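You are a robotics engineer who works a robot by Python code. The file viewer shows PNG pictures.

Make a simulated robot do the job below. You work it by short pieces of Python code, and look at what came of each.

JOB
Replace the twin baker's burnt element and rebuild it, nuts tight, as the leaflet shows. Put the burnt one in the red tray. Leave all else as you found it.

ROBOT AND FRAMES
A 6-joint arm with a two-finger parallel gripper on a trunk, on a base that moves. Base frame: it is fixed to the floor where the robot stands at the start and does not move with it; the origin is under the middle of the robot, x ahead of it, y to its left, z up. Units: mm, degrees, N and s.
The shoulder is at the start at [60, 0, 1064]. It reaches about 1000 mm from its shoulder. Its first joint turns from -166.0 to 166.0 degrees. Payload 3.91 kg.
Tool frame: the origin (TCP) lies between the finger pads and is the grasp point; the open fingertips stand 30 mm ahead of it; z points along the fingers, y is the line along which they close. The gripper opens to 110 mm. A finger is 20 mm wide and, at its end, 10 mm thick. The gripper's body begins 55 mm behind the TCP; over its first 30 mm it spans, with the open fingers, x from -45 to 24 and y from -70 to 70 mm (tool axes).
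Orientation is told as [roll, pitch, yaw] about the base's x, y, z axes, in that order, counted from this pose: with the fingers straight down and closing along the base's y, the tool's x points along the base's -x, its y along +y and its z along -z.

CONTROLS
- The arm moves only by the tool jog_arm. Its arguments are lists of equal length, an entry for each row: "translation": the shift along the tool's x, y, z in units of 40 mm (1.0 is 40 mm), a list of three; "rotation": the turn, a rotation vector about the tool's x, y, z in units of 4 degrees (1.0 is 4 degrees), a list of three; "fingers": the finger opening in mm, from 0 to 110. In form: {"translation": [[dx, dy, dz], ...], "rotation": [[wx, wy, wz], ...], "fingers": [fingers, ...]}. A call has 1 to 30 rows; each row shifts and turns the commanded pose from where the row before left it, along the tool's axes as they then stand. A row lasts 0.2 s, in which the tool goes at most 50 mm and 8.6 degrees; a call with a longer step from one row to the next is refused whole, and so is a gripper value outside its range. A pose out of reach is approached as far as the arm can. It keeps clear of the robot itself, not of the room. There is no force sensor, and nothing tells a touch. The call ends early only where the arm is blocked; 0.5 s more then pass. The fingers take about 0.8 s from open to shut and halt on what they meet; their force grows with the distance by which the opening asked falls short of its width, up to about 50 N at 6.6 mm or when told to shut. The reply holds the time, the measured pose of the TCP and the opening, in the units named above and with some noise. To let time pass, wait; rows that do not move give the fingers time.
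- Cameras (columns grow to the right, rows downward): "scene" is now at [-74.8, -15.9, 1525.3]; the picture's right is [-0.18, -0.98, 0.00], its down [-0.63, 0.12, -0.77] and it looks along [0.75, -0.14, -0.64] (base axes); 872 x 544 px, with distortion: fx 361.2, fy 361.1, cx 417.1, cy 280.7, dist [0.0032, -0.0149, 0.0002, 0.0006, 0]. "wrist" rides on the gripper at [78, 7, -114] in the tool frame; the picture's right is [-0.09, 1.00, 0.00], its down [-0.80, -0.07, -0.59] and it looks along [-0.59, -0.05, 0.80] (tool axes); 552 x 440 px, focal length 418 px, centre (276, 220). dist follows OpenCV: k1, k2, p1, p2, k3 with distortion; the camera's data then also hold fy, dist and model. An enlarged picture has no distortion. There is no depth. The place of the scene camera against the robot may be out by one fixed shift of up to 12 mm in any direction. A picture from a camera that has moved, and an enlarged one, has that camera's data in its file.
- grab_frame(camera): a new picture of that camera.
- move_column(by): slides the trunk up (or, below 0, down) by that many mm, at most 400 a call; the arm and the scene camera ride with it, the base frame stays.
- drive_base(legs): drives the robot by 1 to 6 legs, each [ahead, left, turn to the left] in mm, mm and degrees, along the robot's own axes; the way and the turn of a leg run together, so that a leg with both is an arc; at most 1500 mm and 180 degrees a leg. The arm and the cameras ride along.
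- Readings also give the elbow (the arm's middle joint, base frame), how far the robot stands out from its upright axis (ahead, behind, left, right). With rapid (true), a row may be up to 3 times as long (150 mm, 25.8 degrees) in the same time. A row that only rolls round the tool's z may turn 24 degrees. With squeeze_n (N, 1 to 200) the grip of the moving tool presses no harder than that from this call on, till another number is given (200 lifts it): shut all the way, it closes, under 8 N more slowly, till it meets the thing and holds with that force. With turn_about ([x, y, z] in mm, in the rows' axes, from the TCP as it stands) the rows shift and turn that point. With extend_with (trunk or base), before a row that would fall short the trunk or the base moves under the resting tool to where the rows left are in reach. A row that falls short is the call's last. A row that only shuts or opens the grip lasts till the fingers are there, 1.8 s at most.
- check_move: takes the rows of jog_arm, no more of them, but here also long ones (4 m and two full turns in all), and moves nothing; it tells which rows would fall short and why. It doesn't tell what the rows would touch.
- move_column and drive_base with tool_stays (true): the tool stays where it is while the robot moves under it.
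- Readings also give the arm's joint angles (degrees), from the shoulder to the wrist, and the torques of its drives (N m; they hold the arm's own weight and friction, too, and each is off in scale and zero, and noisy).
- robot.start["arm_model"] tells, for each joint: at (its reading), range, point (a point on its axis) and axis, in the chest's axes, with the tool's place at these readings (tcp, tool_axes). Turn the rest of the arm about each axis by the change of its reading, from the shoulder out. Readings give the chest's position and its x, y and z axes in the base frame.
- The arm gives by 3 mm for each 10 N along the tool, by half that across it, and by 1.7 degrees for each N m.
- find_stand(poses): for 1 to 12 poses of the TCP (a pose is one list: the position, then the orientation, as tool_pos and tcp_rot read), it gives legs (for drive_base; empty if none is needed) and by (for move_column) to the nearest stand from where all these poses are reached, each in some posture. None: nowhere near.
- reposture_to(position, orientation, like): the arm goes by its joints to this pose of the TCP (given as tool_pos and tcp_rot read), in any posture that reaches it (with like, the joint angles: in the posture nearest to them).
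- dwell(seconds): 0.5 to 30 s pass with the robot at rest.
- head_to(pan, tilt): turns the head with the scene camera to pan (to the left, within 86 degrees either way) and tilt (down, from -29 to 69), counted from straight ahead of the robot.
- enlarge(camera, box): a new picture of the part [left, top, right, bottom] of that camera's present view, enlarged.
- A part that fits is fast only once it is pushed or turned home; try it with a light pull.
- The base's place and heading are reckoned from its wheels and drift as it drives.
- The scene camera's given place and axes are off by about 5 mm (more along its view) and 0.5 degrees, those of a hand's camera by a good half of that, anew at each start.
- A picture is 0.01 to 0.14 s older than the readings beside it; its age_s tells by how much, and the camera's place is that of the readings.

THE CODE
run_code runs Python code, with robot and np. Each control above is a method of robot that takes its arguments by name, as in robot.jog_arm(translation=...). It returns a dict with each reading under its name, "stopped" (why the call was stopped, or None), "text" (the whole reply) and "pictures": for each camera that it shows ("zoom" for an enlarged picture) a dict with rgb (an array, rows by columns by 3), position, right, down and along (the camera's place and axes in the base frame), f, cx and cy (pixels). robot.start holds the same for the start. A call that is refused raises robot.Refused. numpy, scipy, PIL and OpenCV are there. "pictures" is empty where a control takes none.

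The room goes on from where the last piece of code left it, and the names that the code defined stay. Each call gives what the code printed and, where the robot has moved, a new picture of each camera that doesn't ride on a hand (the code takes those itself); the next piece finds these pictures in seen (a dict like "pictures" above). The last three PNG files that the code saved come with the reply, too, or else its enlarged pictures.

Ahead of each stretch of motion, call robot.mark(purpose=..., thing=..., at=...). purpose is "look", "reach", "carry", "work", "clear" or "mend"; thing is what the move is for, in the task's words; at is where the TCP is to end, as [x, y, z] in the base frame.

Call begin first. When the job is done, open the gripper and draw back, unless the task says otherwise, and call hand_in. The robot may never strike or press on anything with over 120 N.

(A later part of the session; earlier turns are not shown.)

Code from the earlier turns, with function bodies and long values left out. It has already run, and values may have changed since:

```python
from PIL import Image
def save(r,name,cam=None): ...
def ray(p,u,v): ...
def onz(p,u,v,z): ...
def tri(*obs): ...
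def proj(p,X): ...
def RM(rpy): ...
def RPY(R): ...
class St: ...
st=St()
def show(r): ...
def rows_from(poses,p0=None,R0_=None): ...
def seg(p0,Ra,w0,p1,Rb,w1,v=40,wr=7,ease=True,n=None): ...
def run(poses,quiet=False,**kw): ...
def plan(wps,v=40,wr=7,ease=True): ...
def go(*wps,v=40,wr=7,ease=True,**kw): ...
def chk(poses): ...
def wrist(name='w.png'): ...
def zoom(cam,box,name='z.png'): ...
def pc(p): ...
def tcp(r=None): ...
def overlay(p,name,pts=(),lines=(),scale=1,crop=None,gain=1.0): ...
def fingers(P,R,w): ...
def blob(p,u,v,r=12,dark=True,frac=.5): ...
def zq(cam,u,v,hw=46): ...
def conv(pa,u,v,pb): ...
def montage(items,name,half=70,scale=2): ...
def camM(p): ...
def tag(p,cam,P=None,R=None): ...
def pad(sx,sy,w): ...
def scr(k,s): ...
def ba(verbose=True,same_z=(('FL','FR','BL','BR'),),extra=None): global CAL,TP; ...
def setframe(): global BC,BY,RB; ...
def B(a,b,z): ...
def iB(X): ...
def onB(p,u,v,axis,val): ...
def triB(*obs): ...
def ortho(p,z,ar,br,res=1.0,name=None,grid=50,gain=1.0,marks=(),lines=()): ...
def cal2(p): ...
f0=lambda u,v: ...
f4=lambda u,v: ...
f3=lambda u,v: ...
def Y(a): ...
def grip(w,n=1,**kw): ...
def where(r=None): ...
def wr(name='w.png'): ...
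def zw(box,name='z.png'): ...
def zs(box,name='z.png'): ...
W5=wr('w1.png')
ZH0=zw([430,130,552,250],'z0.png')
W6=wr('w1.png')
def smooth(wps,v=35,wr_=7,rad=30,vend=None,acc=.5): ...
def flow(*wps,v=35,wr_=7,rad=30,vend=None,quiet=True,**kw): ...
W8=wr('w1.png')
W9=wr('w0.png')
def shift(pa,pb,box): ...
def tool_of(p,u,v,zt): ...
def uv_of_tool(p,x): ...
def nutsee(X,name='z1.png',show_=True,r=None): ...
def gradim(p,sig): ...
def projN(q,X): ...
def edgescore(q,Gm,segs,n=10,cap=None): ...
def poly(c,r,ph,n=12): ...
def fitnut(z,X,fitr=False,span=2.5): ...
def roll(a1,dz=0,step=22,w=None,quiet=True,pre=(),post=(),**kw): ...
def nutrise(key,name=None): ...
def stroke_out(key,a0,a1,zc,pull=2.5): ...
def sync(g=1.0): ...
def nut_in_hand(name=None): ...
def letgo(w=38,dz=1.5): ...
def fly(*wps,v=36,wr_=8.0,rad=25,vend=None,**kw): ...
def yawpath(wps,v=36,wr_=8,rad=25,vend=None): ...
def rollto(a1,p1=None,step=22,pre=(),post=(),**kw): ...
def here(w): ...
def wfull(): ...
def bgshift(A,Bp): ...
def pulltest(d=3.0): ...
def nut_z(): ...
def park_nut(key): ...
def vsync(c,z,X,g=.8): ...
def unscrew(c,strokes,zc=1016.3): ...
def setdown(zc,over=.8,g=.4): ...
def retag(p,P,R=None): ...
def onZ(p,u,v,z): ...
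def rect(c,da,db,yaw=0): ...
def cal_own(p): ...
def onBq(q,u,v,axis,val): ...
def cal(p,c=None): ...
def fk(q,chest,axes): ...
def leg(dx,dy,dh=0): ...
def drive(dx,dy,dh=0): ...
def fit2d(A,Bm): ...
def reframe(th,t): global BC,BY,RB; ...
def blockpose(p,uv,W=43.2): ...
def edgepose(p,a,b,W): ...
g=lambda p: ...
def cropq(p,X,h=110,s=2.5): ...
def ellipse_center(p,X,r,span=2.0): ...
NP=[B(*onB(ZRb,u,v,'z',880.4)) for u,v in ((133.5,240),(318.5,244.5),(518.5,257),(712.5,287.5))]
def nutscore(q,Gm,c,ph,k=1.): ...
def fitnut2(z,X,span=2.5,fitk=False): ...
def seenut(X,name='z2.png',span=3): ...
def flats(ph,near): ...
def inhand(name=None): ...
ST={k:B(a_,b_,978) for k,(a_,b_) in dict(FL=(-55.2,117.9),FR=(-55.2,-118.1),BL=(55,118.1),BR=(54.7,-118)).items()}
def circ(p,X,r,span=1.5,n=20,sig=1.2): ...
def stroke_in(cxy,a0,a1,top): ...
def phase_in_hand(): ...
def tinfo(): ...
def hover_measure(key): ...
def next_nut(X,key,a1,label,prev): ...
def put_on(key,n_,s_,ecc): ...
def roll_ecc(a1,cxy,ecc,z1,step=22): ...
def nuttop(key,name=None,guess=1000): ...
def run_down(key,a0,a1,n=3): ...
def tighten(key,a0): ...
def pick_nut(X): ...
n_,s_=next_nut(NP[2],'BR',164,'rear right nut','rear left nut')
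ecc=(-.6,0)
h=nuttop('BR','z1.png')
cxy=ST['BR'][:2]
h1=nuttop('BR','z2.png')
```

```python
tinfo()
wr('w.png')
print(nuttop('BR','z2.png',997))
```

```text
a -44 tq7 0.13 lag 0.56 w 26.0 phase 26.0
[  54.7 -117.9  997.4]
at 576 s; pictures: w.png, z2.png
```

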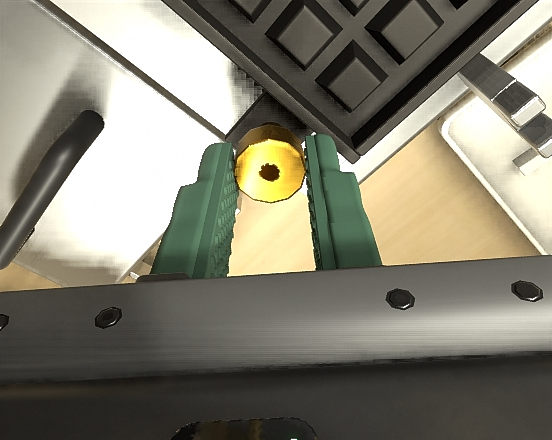

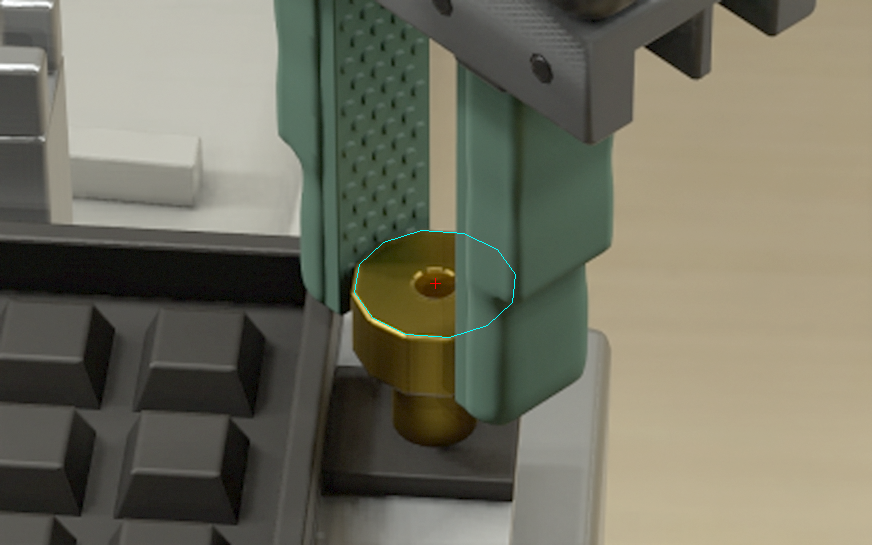

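```python
robot.mark(purpose='work',thing='rear right nut',at=st.p.tolist())
print(st.last['joint angles'])
for i in range(3):
    rollto(st.a-10,step=5);t,e,ph=tinfo()
    if t>.6: break
print(st.last['joint angles'])
```

```text
[36.1, 35.9, 0.0, 83.9, -0.4, 60.0, 41.8]
a -54 tq7 -0.14 lag 0.06 w 25.1 phase 6.9
a -64 tq7 0.55 lag 1.16 w 24.8 phase 16.4
a -74 tq7 0.35 lag 0.66 w 25.7 phase 25.4
[36.3, 35.9, 0.0, 83.8, -0.2, 60.2, 71.4]
at 578 s; pictures: scene, 694_zoom.png, 696_zoom.png, 698_zoom.png
```

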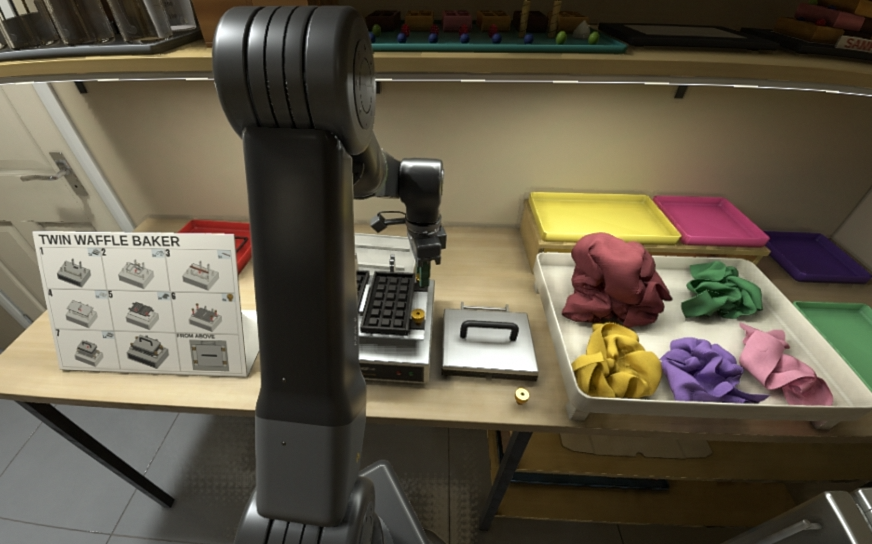

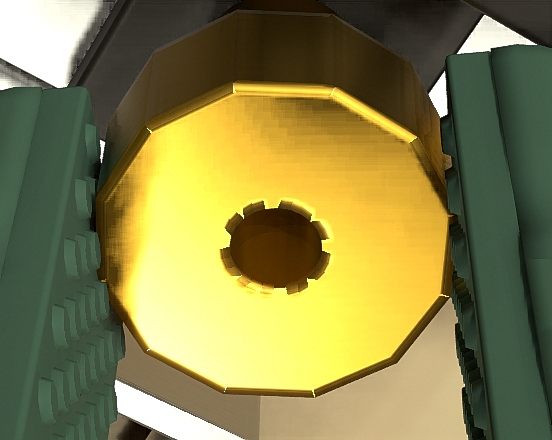

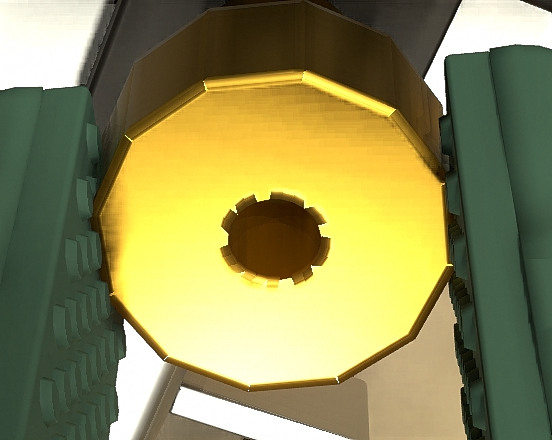

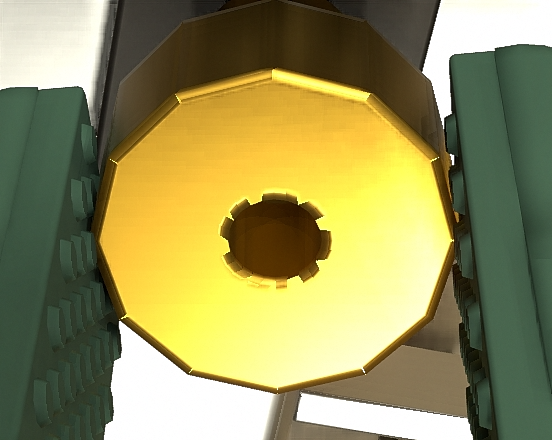

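```python
n_,s_=next_nut(NP[3],'FL',197,'front left nut','rear right nut')
```

```text
B [-141.7 -328.8  921.2] cmd [-144.6 -328.8  922. ] dev [ 3.   0.  -0.8] rot dev [-0.1, 0.01, 0.06] w 37.6
offset [ -1.8  -1.5 -41. ] yaw 95.5
  B [-143.1 -330.8  899. ] cmd [-146.4 -330.3  899.2] dev [ 3.3 -0.5 -0.2] rot dev [-0.1, 0.2, -0.06] w 35.7
  B [-144.7 -329.4  898.7] cmd [-146.4 -330.3  899.2] dev [ 1.8  0.9 -0.5] rot dev [-0.2, -0.0, 0.04] w 24.9
(array([ 0.5,  0.2, 17.6]), array([-0.4,  0.1, 19. ]))
  B [ -53.7  119.6 1045.6] cmd [ -55.2  117.9 1046. ] dev [ 1.5  1.7 -0.4] rot dev [-0.25, -0.26, -0.04] w 24.9
t 593.3 pos [576.6, -11.9, 1045.6] rot [0.3, 0.2, -167.3] w 24.9 stop None 
  q [3.5, 23.8, 0.0, 97.0, -0.2, 58.9, -166.1] 
  tq [0.26, -15.34, -0.42, -6.17, -0.66, -0.08, -0.07]
nut [ -54.4  119.1 1026.6] [0.2, 0.2] in tool [-0.9  0.2 19. ] stud [-54.1 118.1 977.8] [0.6, 0.6] diff [  0.2  -1.  -48.8]
at 593 s; pictures: scene, z1.png, z2.png, z3.png
```

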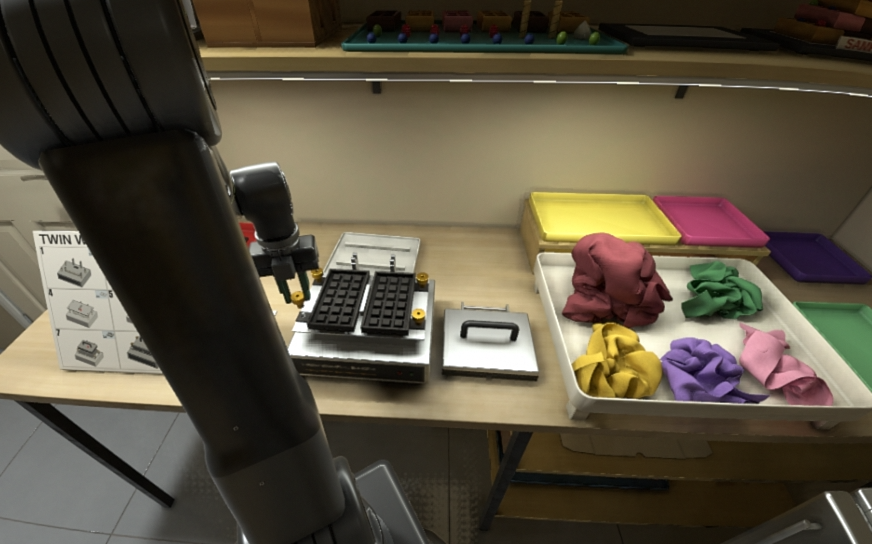

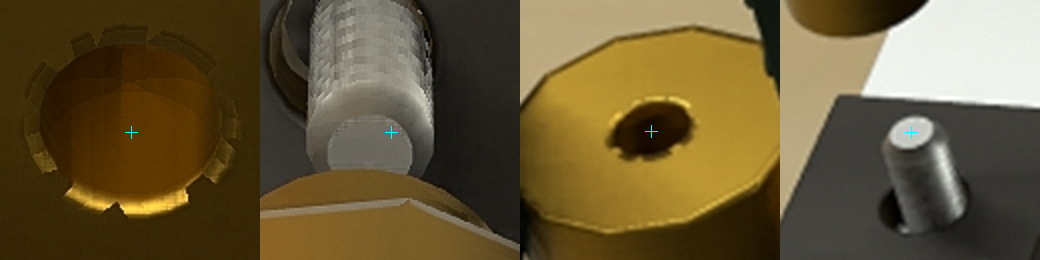

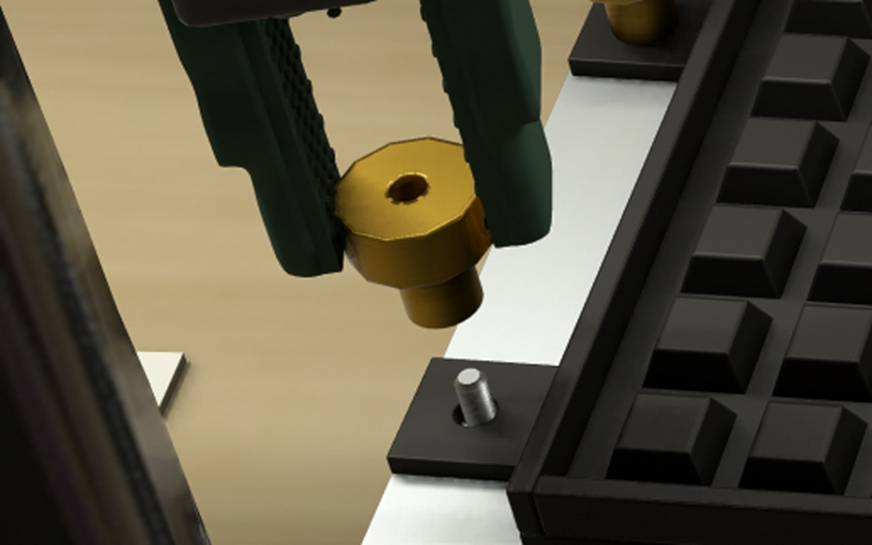

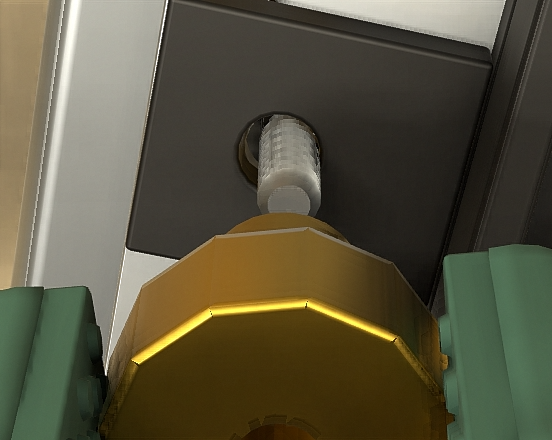

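```python
zk=tag(robot.enlarge(camera='wrist',box=[215,85,325,173])['pictures']['zoom'],'wrist')
s=cal(tag(robot.grab_frame(camera='scene')['pictures']['scene'],'scene'));zc=tag(zq('scene',*proj(s,ST['FL']+[0,0,26]),hw=40),'scene')
uvs2=circ(zc,ST['FL'],2.05,span=.75)
zh=tag(robot.enlarge(camera='wrist',box=[215,125,325,213])['pictures']['zoom'],'wrist');P,R=tcp()
c,ph,_=fitnut2(zh,P+R@np.array([0,0,18.]));uvn=proj(cal(zh),c)
u0=circ(zc,c,3.0,span=3,sig=1.6);uvn2=blob(zc,*u0,r=int(5.2*zc['f']/760))
n2,e1=triB((zh,*uvn),(zc,*uvn2));s2,e2=triB((zk,289,203),(zc,*uvs2))
print(zk['P'],zh['P'],P)
print('nut',n2,e1,'in tool',R.T@(B(*n2)-P),'stud',s2,e2,'diff',s2-n2)
montage([(zh,*uvn),(zk,289,203),(zc,*uvn2),(zc,*uvs2)],'z1.png',half=65,scale=2)
```

```text
[ 576.6  -11.9 1045.6] [ 576.6  -11.9 1045.6] [ 576.6  -11.9 1045.6]
nut [ -54.4  119.1 1026.6] [0.2, 0.2] in tool [-0.8  0.2 19. ] stud [-54.8 118.4 978.3] [0.0, 0.0] diff [ -0.4  -0.7 -48.3]
at 593 s; pictures: z1.png
```

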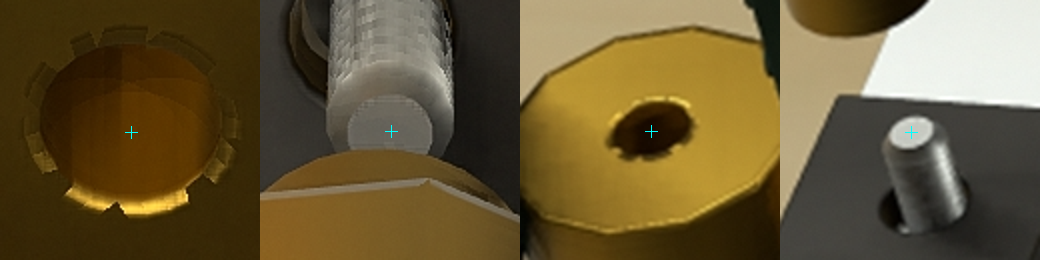

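```python
n_,s_=n2,s2
robot.mark(purpose='work',thing='front left nut',at=(ST['FL']+[0,0,40]).tolist())
ecc=(-0.7,0);zt=put_on('FL',n_,s_,ecc)
print(nuttop('FL','z2.png'))
```

```text
B [ -54.4  116.  1025.2] cmd [ -54.5  118.1 1018.4] dev [ 0.2 -2.1  6.8] rot dev [-0.09, -0.53, -0.24] w 24.9
dtq [-0.6  7.8 -0.1  5.   1.2 -0.2 -0.1]
[ -55.2  116.  1008.2]
at 595 s; pictures: scene, z2.png
```

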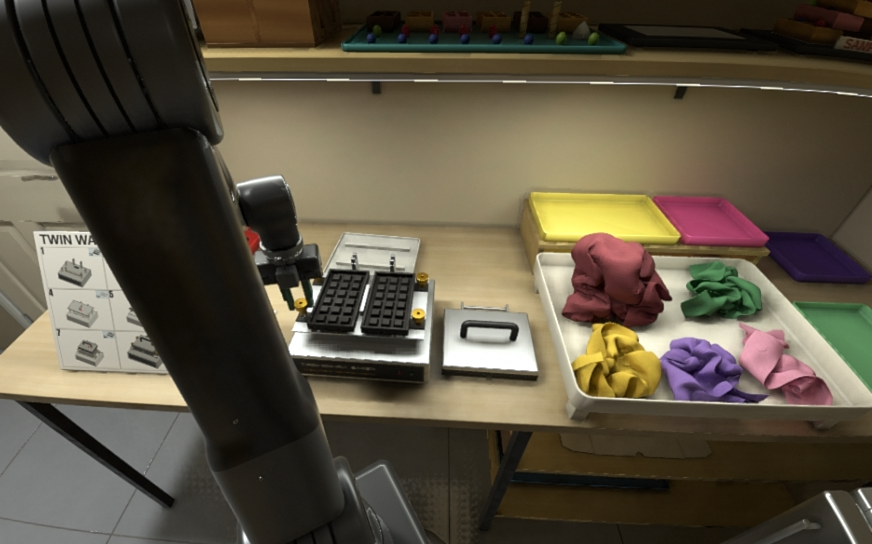

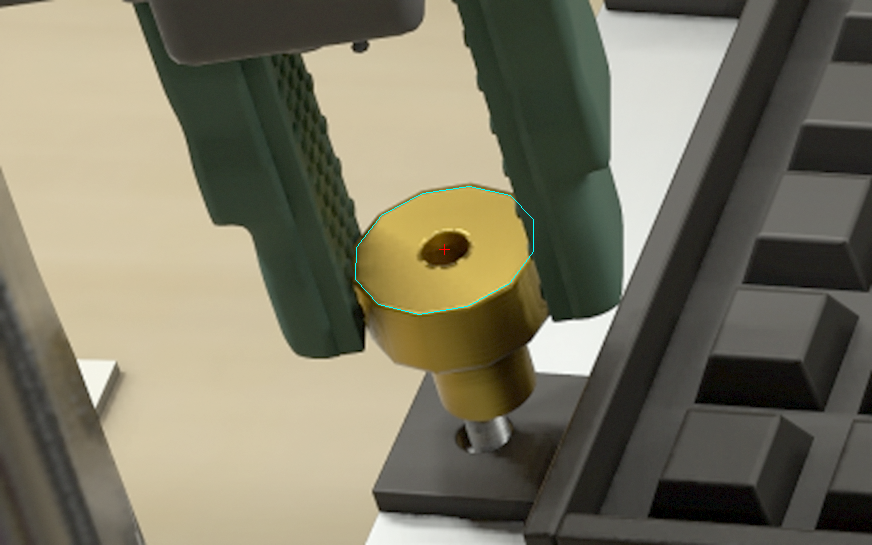

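```python
print(st.last['joint angles'],st.last['tool_pos'],st.p)
zk=tag(robot.enlarge(camera='wrist',box=[215,85,325,173])['pictures']['zoom'],'wrist')
zh=tag(robot.enlarge(camera='wrist',box=[215,125,325,213])['pictures']['zoom'],'wrist');P,R=tcp()
s=cal(tag(robot.grab_frame(camera='scene')['pictures']['scene'],'scene'));zc=tag(zq('scene',*proj(s,ST['FL']+[0,0,16]),hw=30),'scene')
c,ph,_=fitnut2(zh,P+R@np.array([0,0,18.]));uvn=proj(cal(zh),c)
u0=circ(zc,c,3.0,span=3,sig=1.6);uvn2=blob(zc,*u0,r=int(5.2*zc['f']/760))
n2,e1=triB((zh,*uvn),(zc,*uvn2));print('nut',n2,e1,'in tool',R.T@(B(*n2)-P))
Image.fromarray(zk['rgb']).save('z1.png');Image.fromarray(zh['rgb']).save('z2.png');Image.fromarray(zc['rgb']).save('z3.png')
```

```text
[3.8, 25.7, 0.0, 98.5, -0.3, 55.4, -166.3] [575.7, -15.4, 1025.2] [ 575.7  -13.3 1018.4]
nut [ -54.6  116.1 1007.5] [0.4, 0.4] in tool [-0.3 -0.2 17.7]
at 595 s; pictures: z1.png, z2.png, z3.png
```

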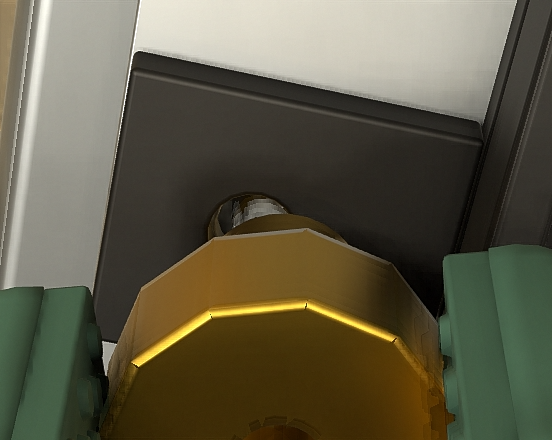

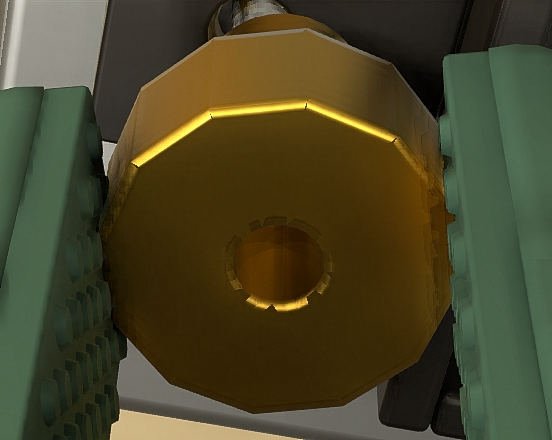

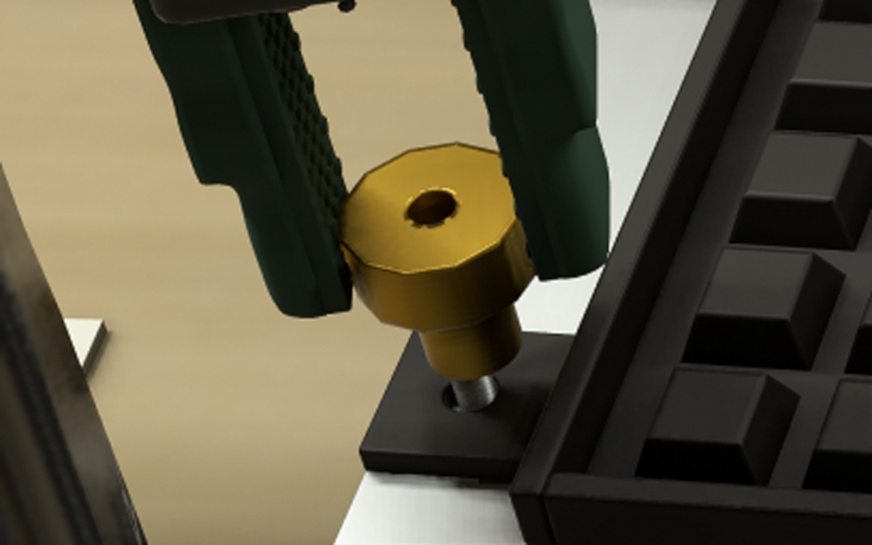

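```python
robot.mark(purpose='mend',thing='front left nut',at=B(-54.5,119.1,1029.5).tolist())
go((B(-54.5,118.1,1026.5),Y(195),None,5),(B(-54.5,119.1,1029.5),Y(192),None,3),ease=False,quiet=True);st.a=192;where()
def nutpos(key):
    zh=tag(robot.enlarge(camera='wrist',box=[215,125,325,213])['pictures']['zoom'],'wrist');P,R=tcp()
    s=cal(tag(robot.grab_frame(camera='scene')['pictures']['scene'],'scene'));zc=tag(zq('scene',*proj(s,ST[key]+[0,0,16]),hw=30),'scene')
    c,ph,_=fitnut2(zh,P+R@np.array([0,0,18.]));uvn=proj(cal(zh),c)
    u0=circ(zc,c,3.0,span=3,sig=1.6);uvn2=blob(zc,*u0,r=int(5.2*zc['f']/760))
    n2,e1=triB((zh,*uvn),(zc,*uvn2));print('nut',n2,e1,'in tool',R.T@(B(*n2)-P))
    Image.fromarray(zc['rgb']).save('z3.png');return n2
n2=nutpos('FL');zk=zw([215,85,325,173],'z1.png');print(st.last['joint angles'],st.last['joint torques'])
```

```text
B [ -52.7  118.9 1029.8] cmd [ -54.5  119.1 1029.5] dev [ 1.8 -0.2  0.3] rot dev [-0.11, 0.09, 0.06] w 24.8
nut [ -53.6  118.5 1011. ] [0.1, 0.1] in tool [-0.9  0.1 18.8]
[3.6, 25.5, 0.0, 97.8, -0.2, 56.8, -161.3] [-0.35, -16.39, -0.53, -6.5, -0.69, 0.07, -0.03]
at 597 s; pictures: scene, z3.png, z1.png
```

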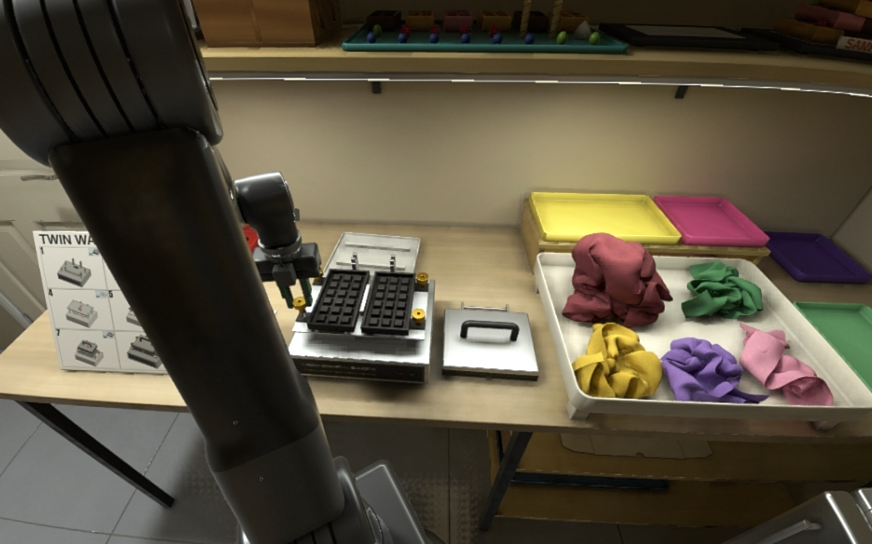

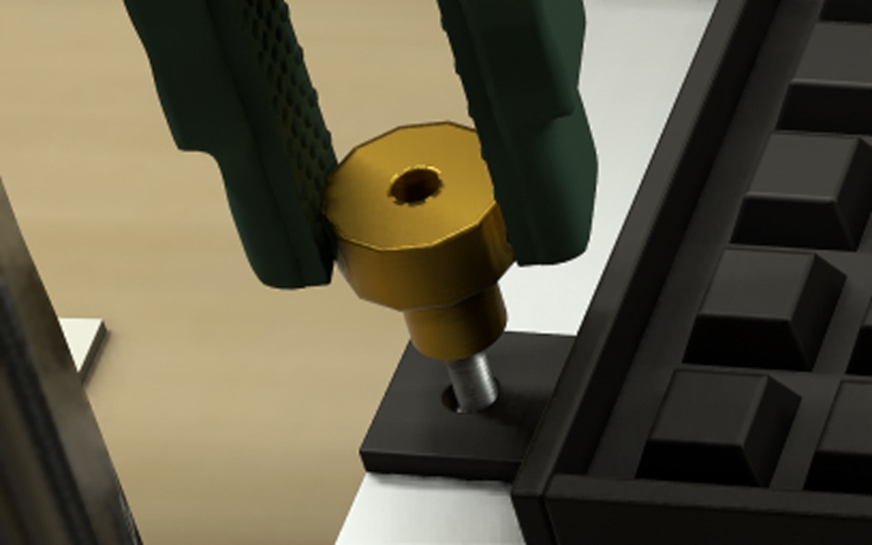

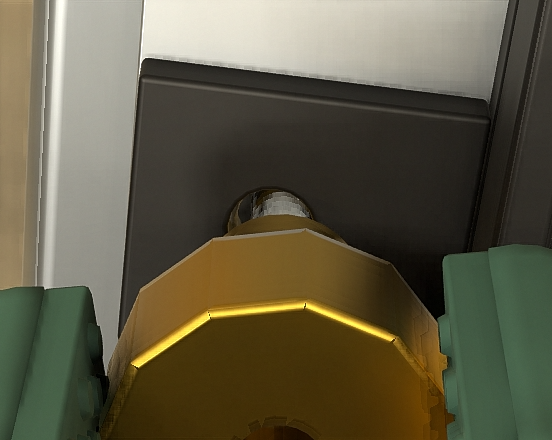

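```python
robot.mark(purpose='work',thing='front left nut',at=B(-55.3,119.0,1018.5).tolist())
tq0=np.array(st.last['joint torques'])
go((B(-55.3,119.1,1027.8),None,None,1.2),(B(-55.3,119.1,1018.6),None,None,2),ease=False,quiet=True);where();print(np.array(st.last['joint torques'])-tq0)
print(nuttop('FL','z2.png'))
```

```text
B [ -54.2  118.2 1019.8] cmd [ -55.3  119.1 1018.6] dev [ 1.1 -0.9  1.2] rot dev [-0.1, -0.01, 0.06] w 24.8
[ 0.2  2.8  0.2  1.6  0.6 -0.1 -0. ]
[ -55.2  118.  1001.6]
at 598 s; pictures: scene, z2.png
```

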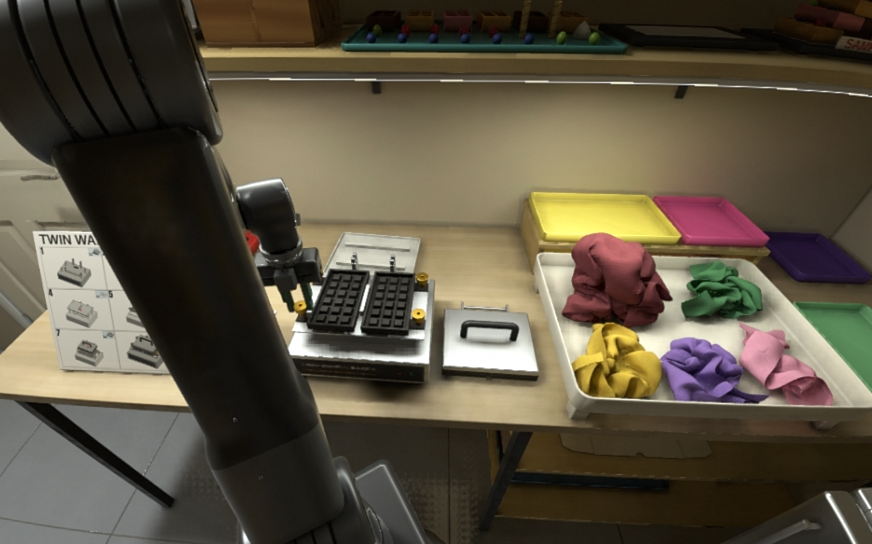

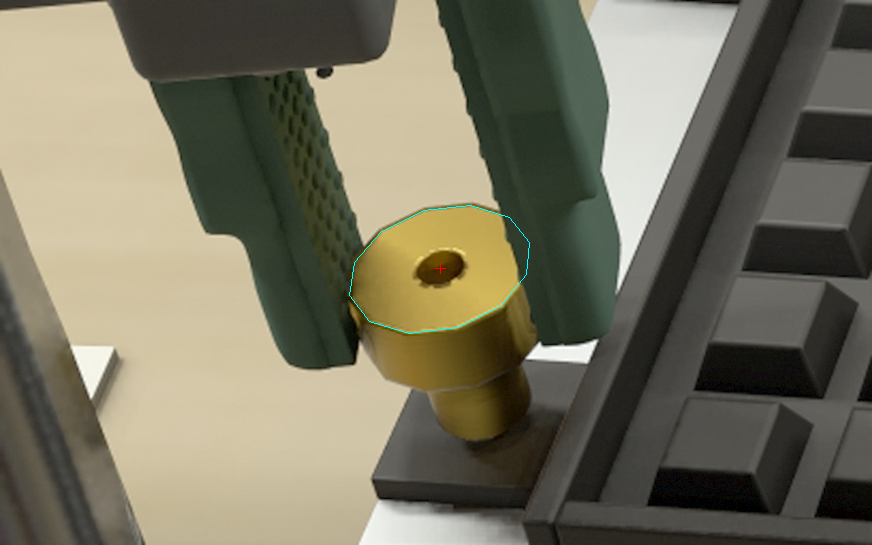

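```python
ecc=(-0.6,0);e=st.R@np.array([ecc[0],ecc[1],0]);st.p=np.r_[ST['FL'][:2]-e[:2],st.p[2]]
roll_ecc(-133,ST['FL'][:2],ecc,st.p[2]-1.3)
print(st.last['joint angles'],st.last['joint torques'],nuttop('FL','z2.png'))
```

```text
B [ -54.3  119.3 1018.6] cmd [ -54.8  118.3 1017.3] dev [0.5 1.  1.3] rot dev [-0.28, 0.01, 0.46] w 24.8
[3.5, 26.4, 0.0, 98.7, -0.2, 55.0, 163.5] [-0.4, -13.2, -0.43, -4.93, -0.1, -0.25, -0.05] [ -55.2  118.1 1000.7]
at 602 s; pictures: scene, z2.png
```

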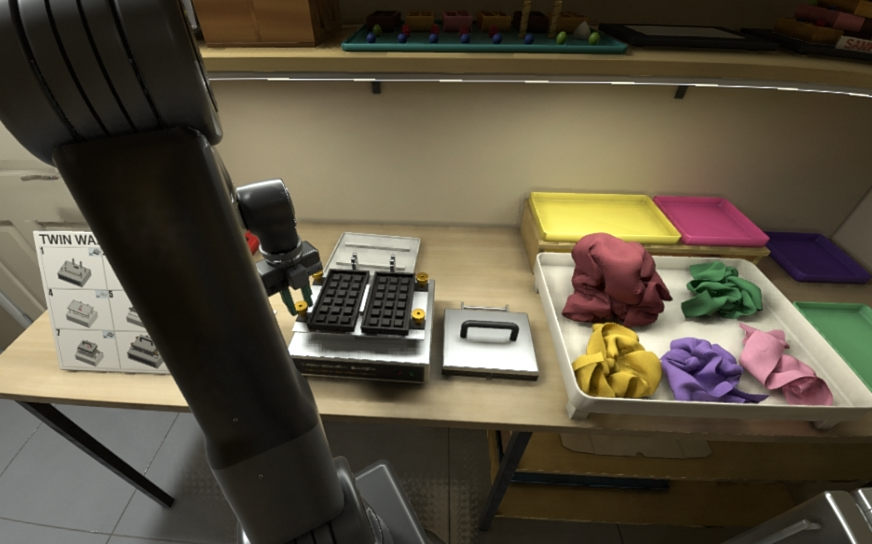

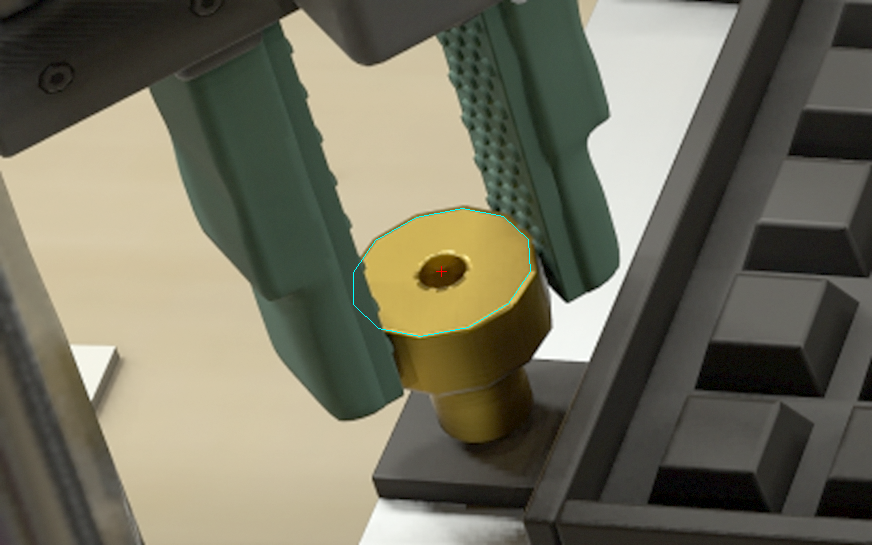

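```python
robot.mark(purpose='work',thing='front left nut',at=np.r_[ST['FL'][:2],1016].tolist())
run_down('FL',196,-134)
tighten('FL',196)
```

```text
q7 164.6 tq7 -0.06  B [ -54.6  118.5 1016.3] cmd [ -55.2  117.9 1017.4] dev [ 0.6  0.6 -1.1] rot dev [0.07, -0.07, -0.24] w 24.7
[-55.2 118.1 999.7]
q7 164.6 tq7 0.0  B [ -53.7  117.9 1017.5] cmd [ -55.2  117.9 1016.5] dev [ 1.5 -0.   1. ] rot dev [-0.07, 0.07, 0.06] w 24.9
[-55.2 118.1 998.8]
q7 165.1 tq7 -0.02  B [ -54.1  118.2 1014.9] cmd [ -55.2  117.9 1015.6] dev [ 1.1  0.3 -0.7] rot dev [0.01, 0.14, -0.34] w 25.1
[-55.2 118.  998. ]
a 36 tq7 -0.02 lag 0.46 w 24.8 phase 9.9
a 24 tq7 0.16 lag 0.36 w 24.8 phase 13.4
a 12 tq7 0.27 lag 0.66 w 24.8 phase 13.0
a 0 tq7 0.44 lag 0.96 w 24.8 phase 15.4
a -12 tq7 0.4 lag 0.66 w 25.6 phase 22.5
  B [ -53.5  118.  1016.1] cmd [ -55.2  117.9 1015.7] dev [1.7 0.1 0.4] rot dev [-0.34, -0.11, 0.66] w 25.6
max torque 0.44 [-55.2 117.9 997.8]
at 637 s; pictures: scene, z2.png
```

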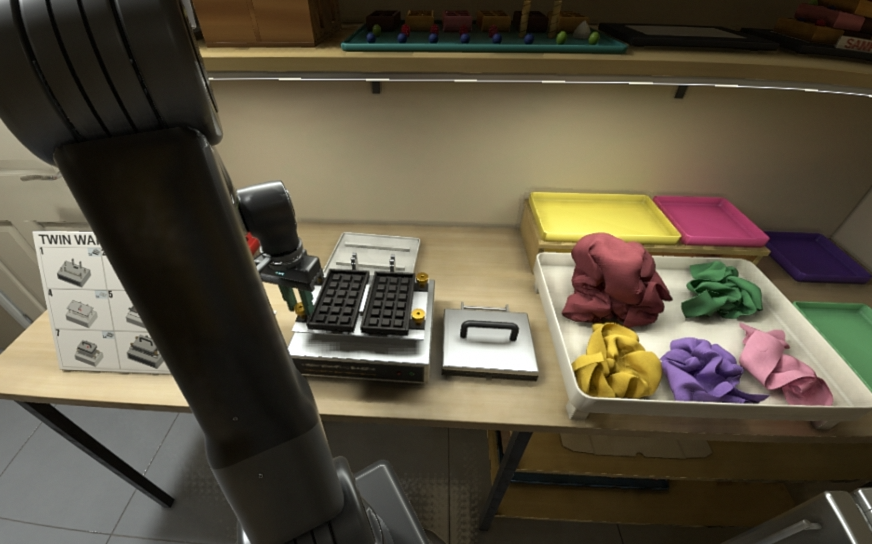

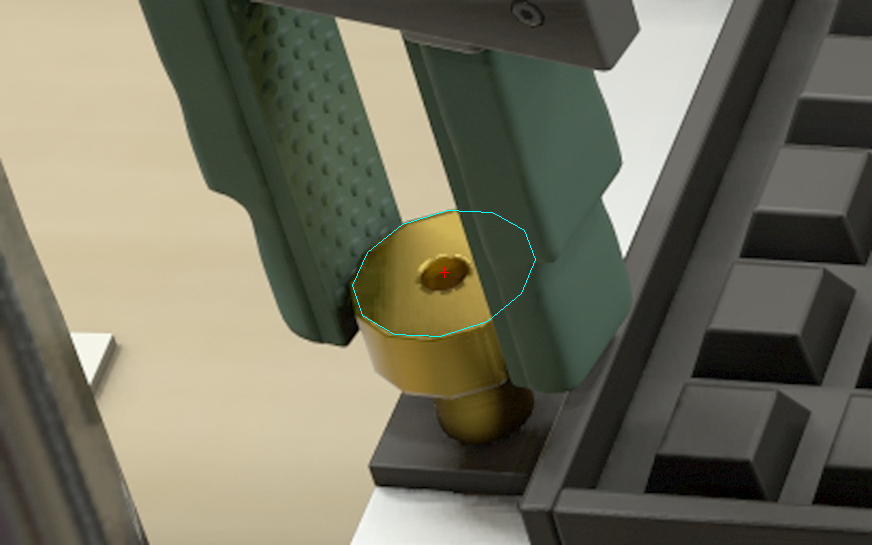

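```python
rollto(st.a-24,step=6);t,e,ph=tinfo()
rollto(st.a-5,step=5);t,e,ph=tinfo()
```

```text
a -36 tq7 0.16 lag 0.26 w 25.1 phase 16.5
a -41 tq7 0.37 lag 0.66 w 25.0 phase 20.3
at 638 s; pictures: scene, 768_zoom.png, 770_zoom.png
```

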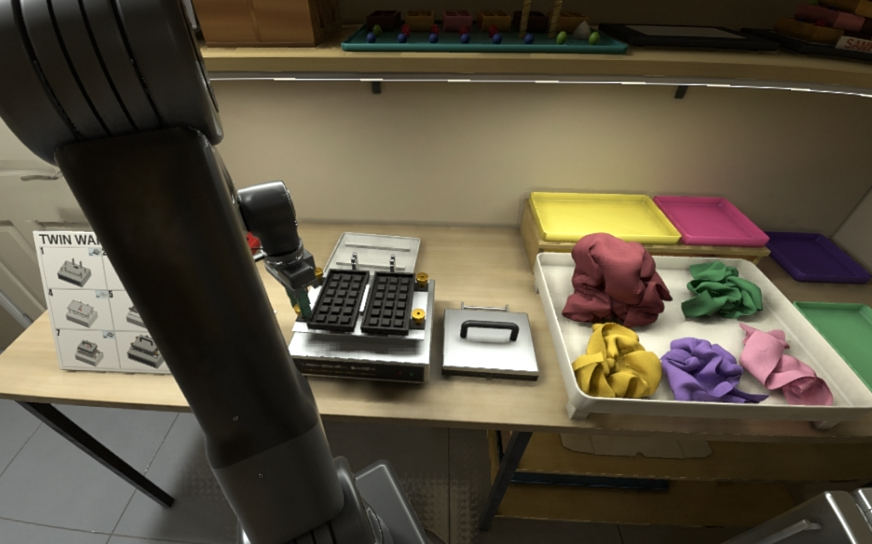

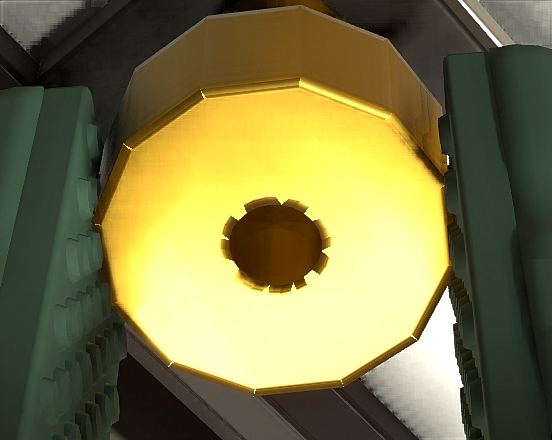

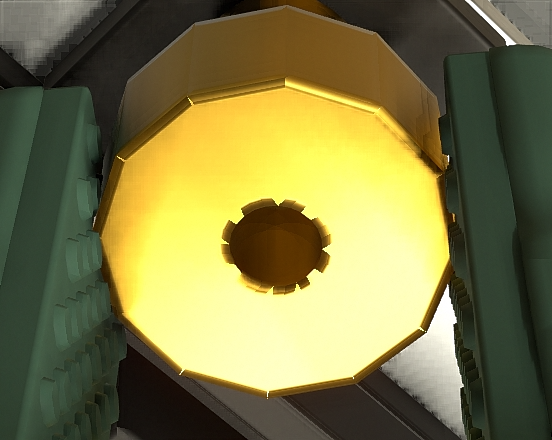

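```python
for i in range(3):
    rollto(st.a-4,step=4);t,e,ph=tinfo()
    if st.last['width']>25.5 or t>.6: break
```

```text
a -45 tq7 0.44 lag 1.06 w 25.4 phase 24.0
a -49 tq7 0.38 lag 0.86 w 25.7 phase 28.9
at 639 s; pictures: scene, 773_zoom.png, 775_zoom.png
```

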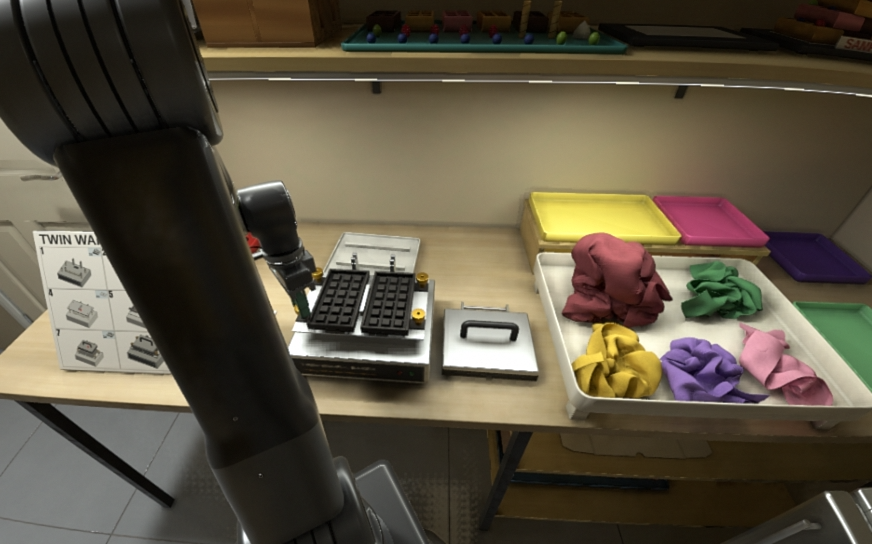

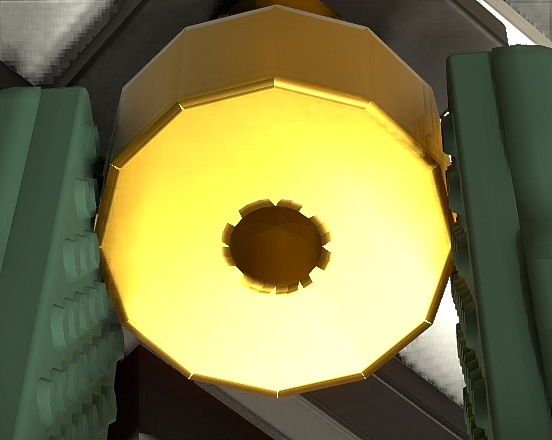

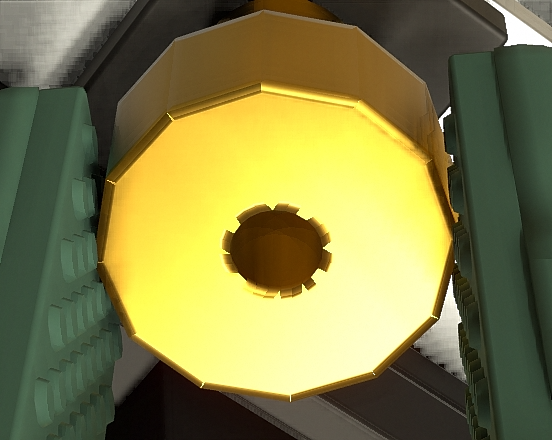

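```python
rollto(st.a-16,step=8,squeeze_n=200);t,e,ph=tinfo()
for i in range(4):
    rollto(st.a-5,step=5);t,e,ph=tinfo()
    if st.last['width']>25.4 or t>.6: break
```

```text
a -65 tq7 -0.04 lag -0.14 w 25.4 phase 15.9
a -70 tq7 -0.05 lag -0.04 w 25.3 phase 20.9
a -75 tq7 0.3 lag 0.56 w 25.0 phase 24.6
a -80 tq7 0.5 lag 0.86 w 25.0 phase 28.9
a -85 tq7 0.45 lag 1.16 w 25.4 phase 3.5
at 643 s; pictures: scene, 782_zoom.png, 784_zoom.png, 786_zoom.png
```

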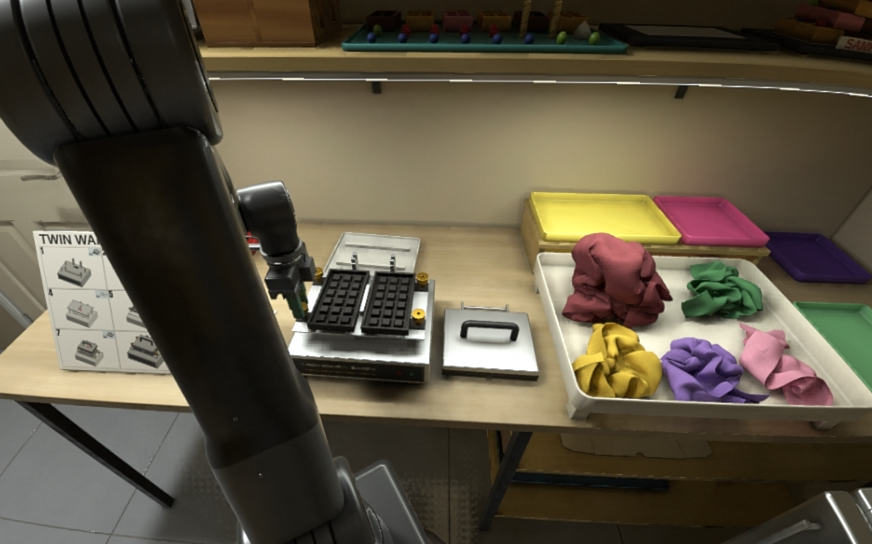

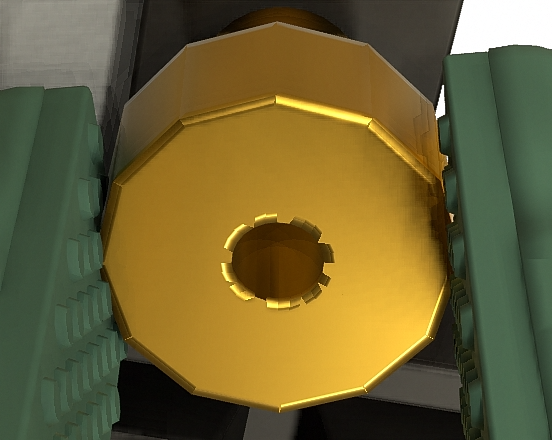

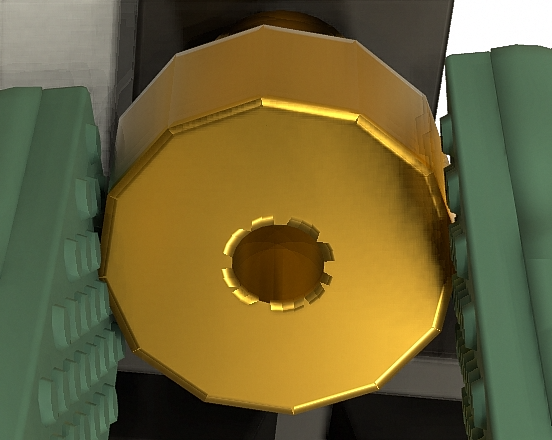

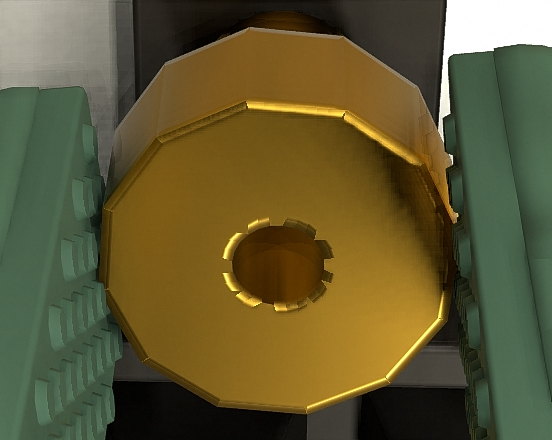

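```python
for k in ['W4','W5','W6','W7','W8','W9','ZH0']:
    if k in globals():
        p=globals()[k];print(k,iB(p['P']) if 'P' in p else None, np.round(RPY(p['R']),1) if 'R' in p else None,p['rgb'].shape)
Image.fromarray(np.vstack([np.hstack([W5['rgb'],W6['rgb']]),np.hstack([W8['rgb'],W9['rgb']])])).save('z1.png')
Image.fromarray(ZH0['rgb']).save('z2.png')
zs([425,285,555,395],'z3.png')
```

```text
W4 [  -0.5    6.3 1058.9] [  0.   -0.1 -93.5] (440, 552, 3)
W5 [   0.     6.2 1059.3] [  0.   -0.1 -93.5] (440, 552, 3)
W6 [   1.9    8.7 1106.9] [ -0.2   0.  -93.5] (440, 552, 3)
W7 [  -8.8 -264.9  951.5] [ -0.1   0.  -93.5] (440, 552, 3)
W8 [  -6.2 -265.1  928.4] [ -0.1   0.  -93.5] (440, 552, 3)
W9 [  -6.  -265.2  926.6] [ -0.1   0.  -93.5] (440, 552, 3)
ZH0 [   0.     6.2 1059.3] [  0.   -0.1 -93.5] (440, 552, 3)
at 643 s; pictures: z1.png, z2.png, z3.png
```

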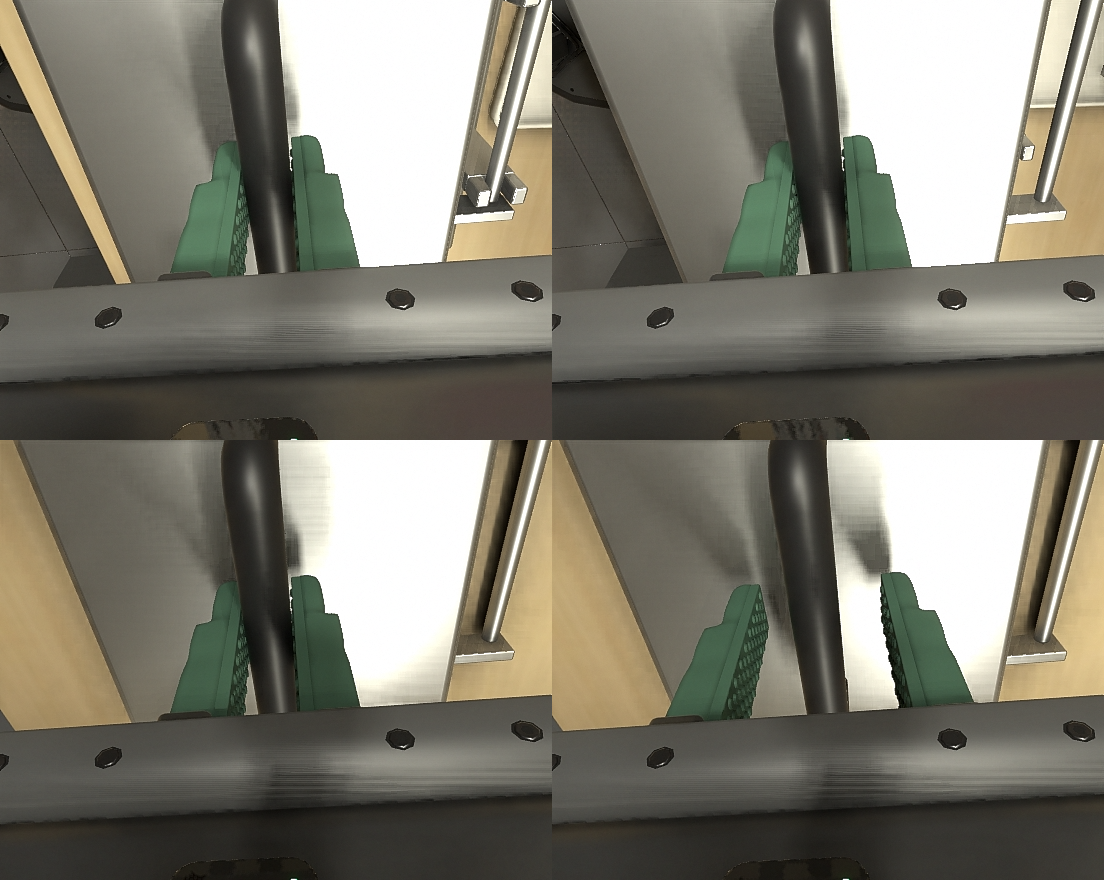

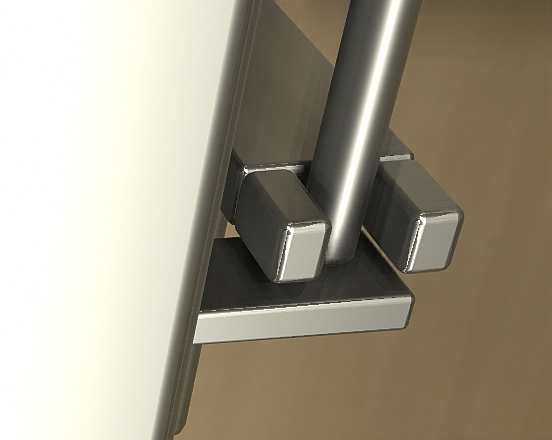

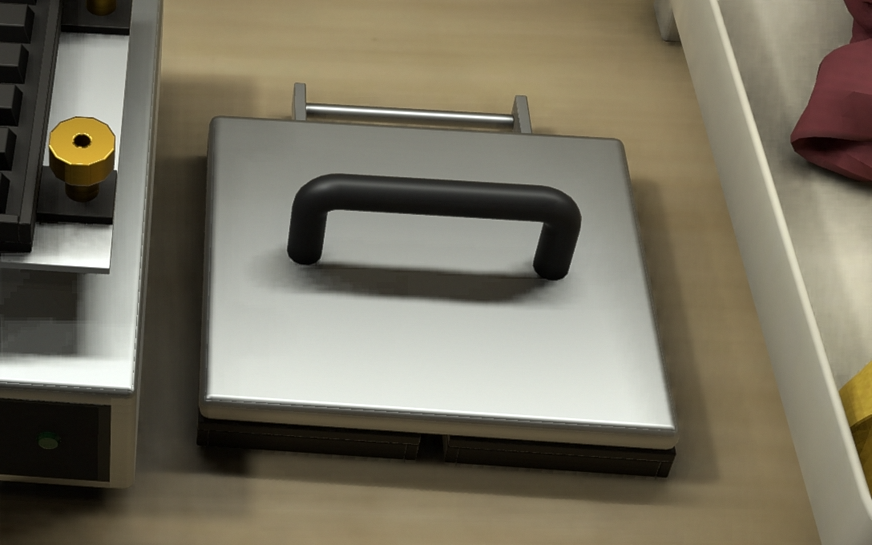

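```python
robot.mark(purpose='clear',thing='front left nut',at=(st.p+[0,0,45]).tolist())
letgo(38,dz=0)
robot.mark(purpose='reach',thing='lid',at=B(-7.5,-272.1,928).tolist())
fly((st.p+[0,0,50],),(B(-25,-130,1075),-88,44),(B(-7.5,-272.1,1060),-90,44),(B(-7.5,-272.1,968),),v=36,rad=25)
WL=wr('z1.png')
```

```text
B [  -7.4 -270.7  969.5] cmd [  -7.5 -272.1  968. ] dev [0.1 1.4 1.5] rot dev [-0.29, 0.12, 0.26] w 43.6
at 648 s; pictures: scene, z1.png
```

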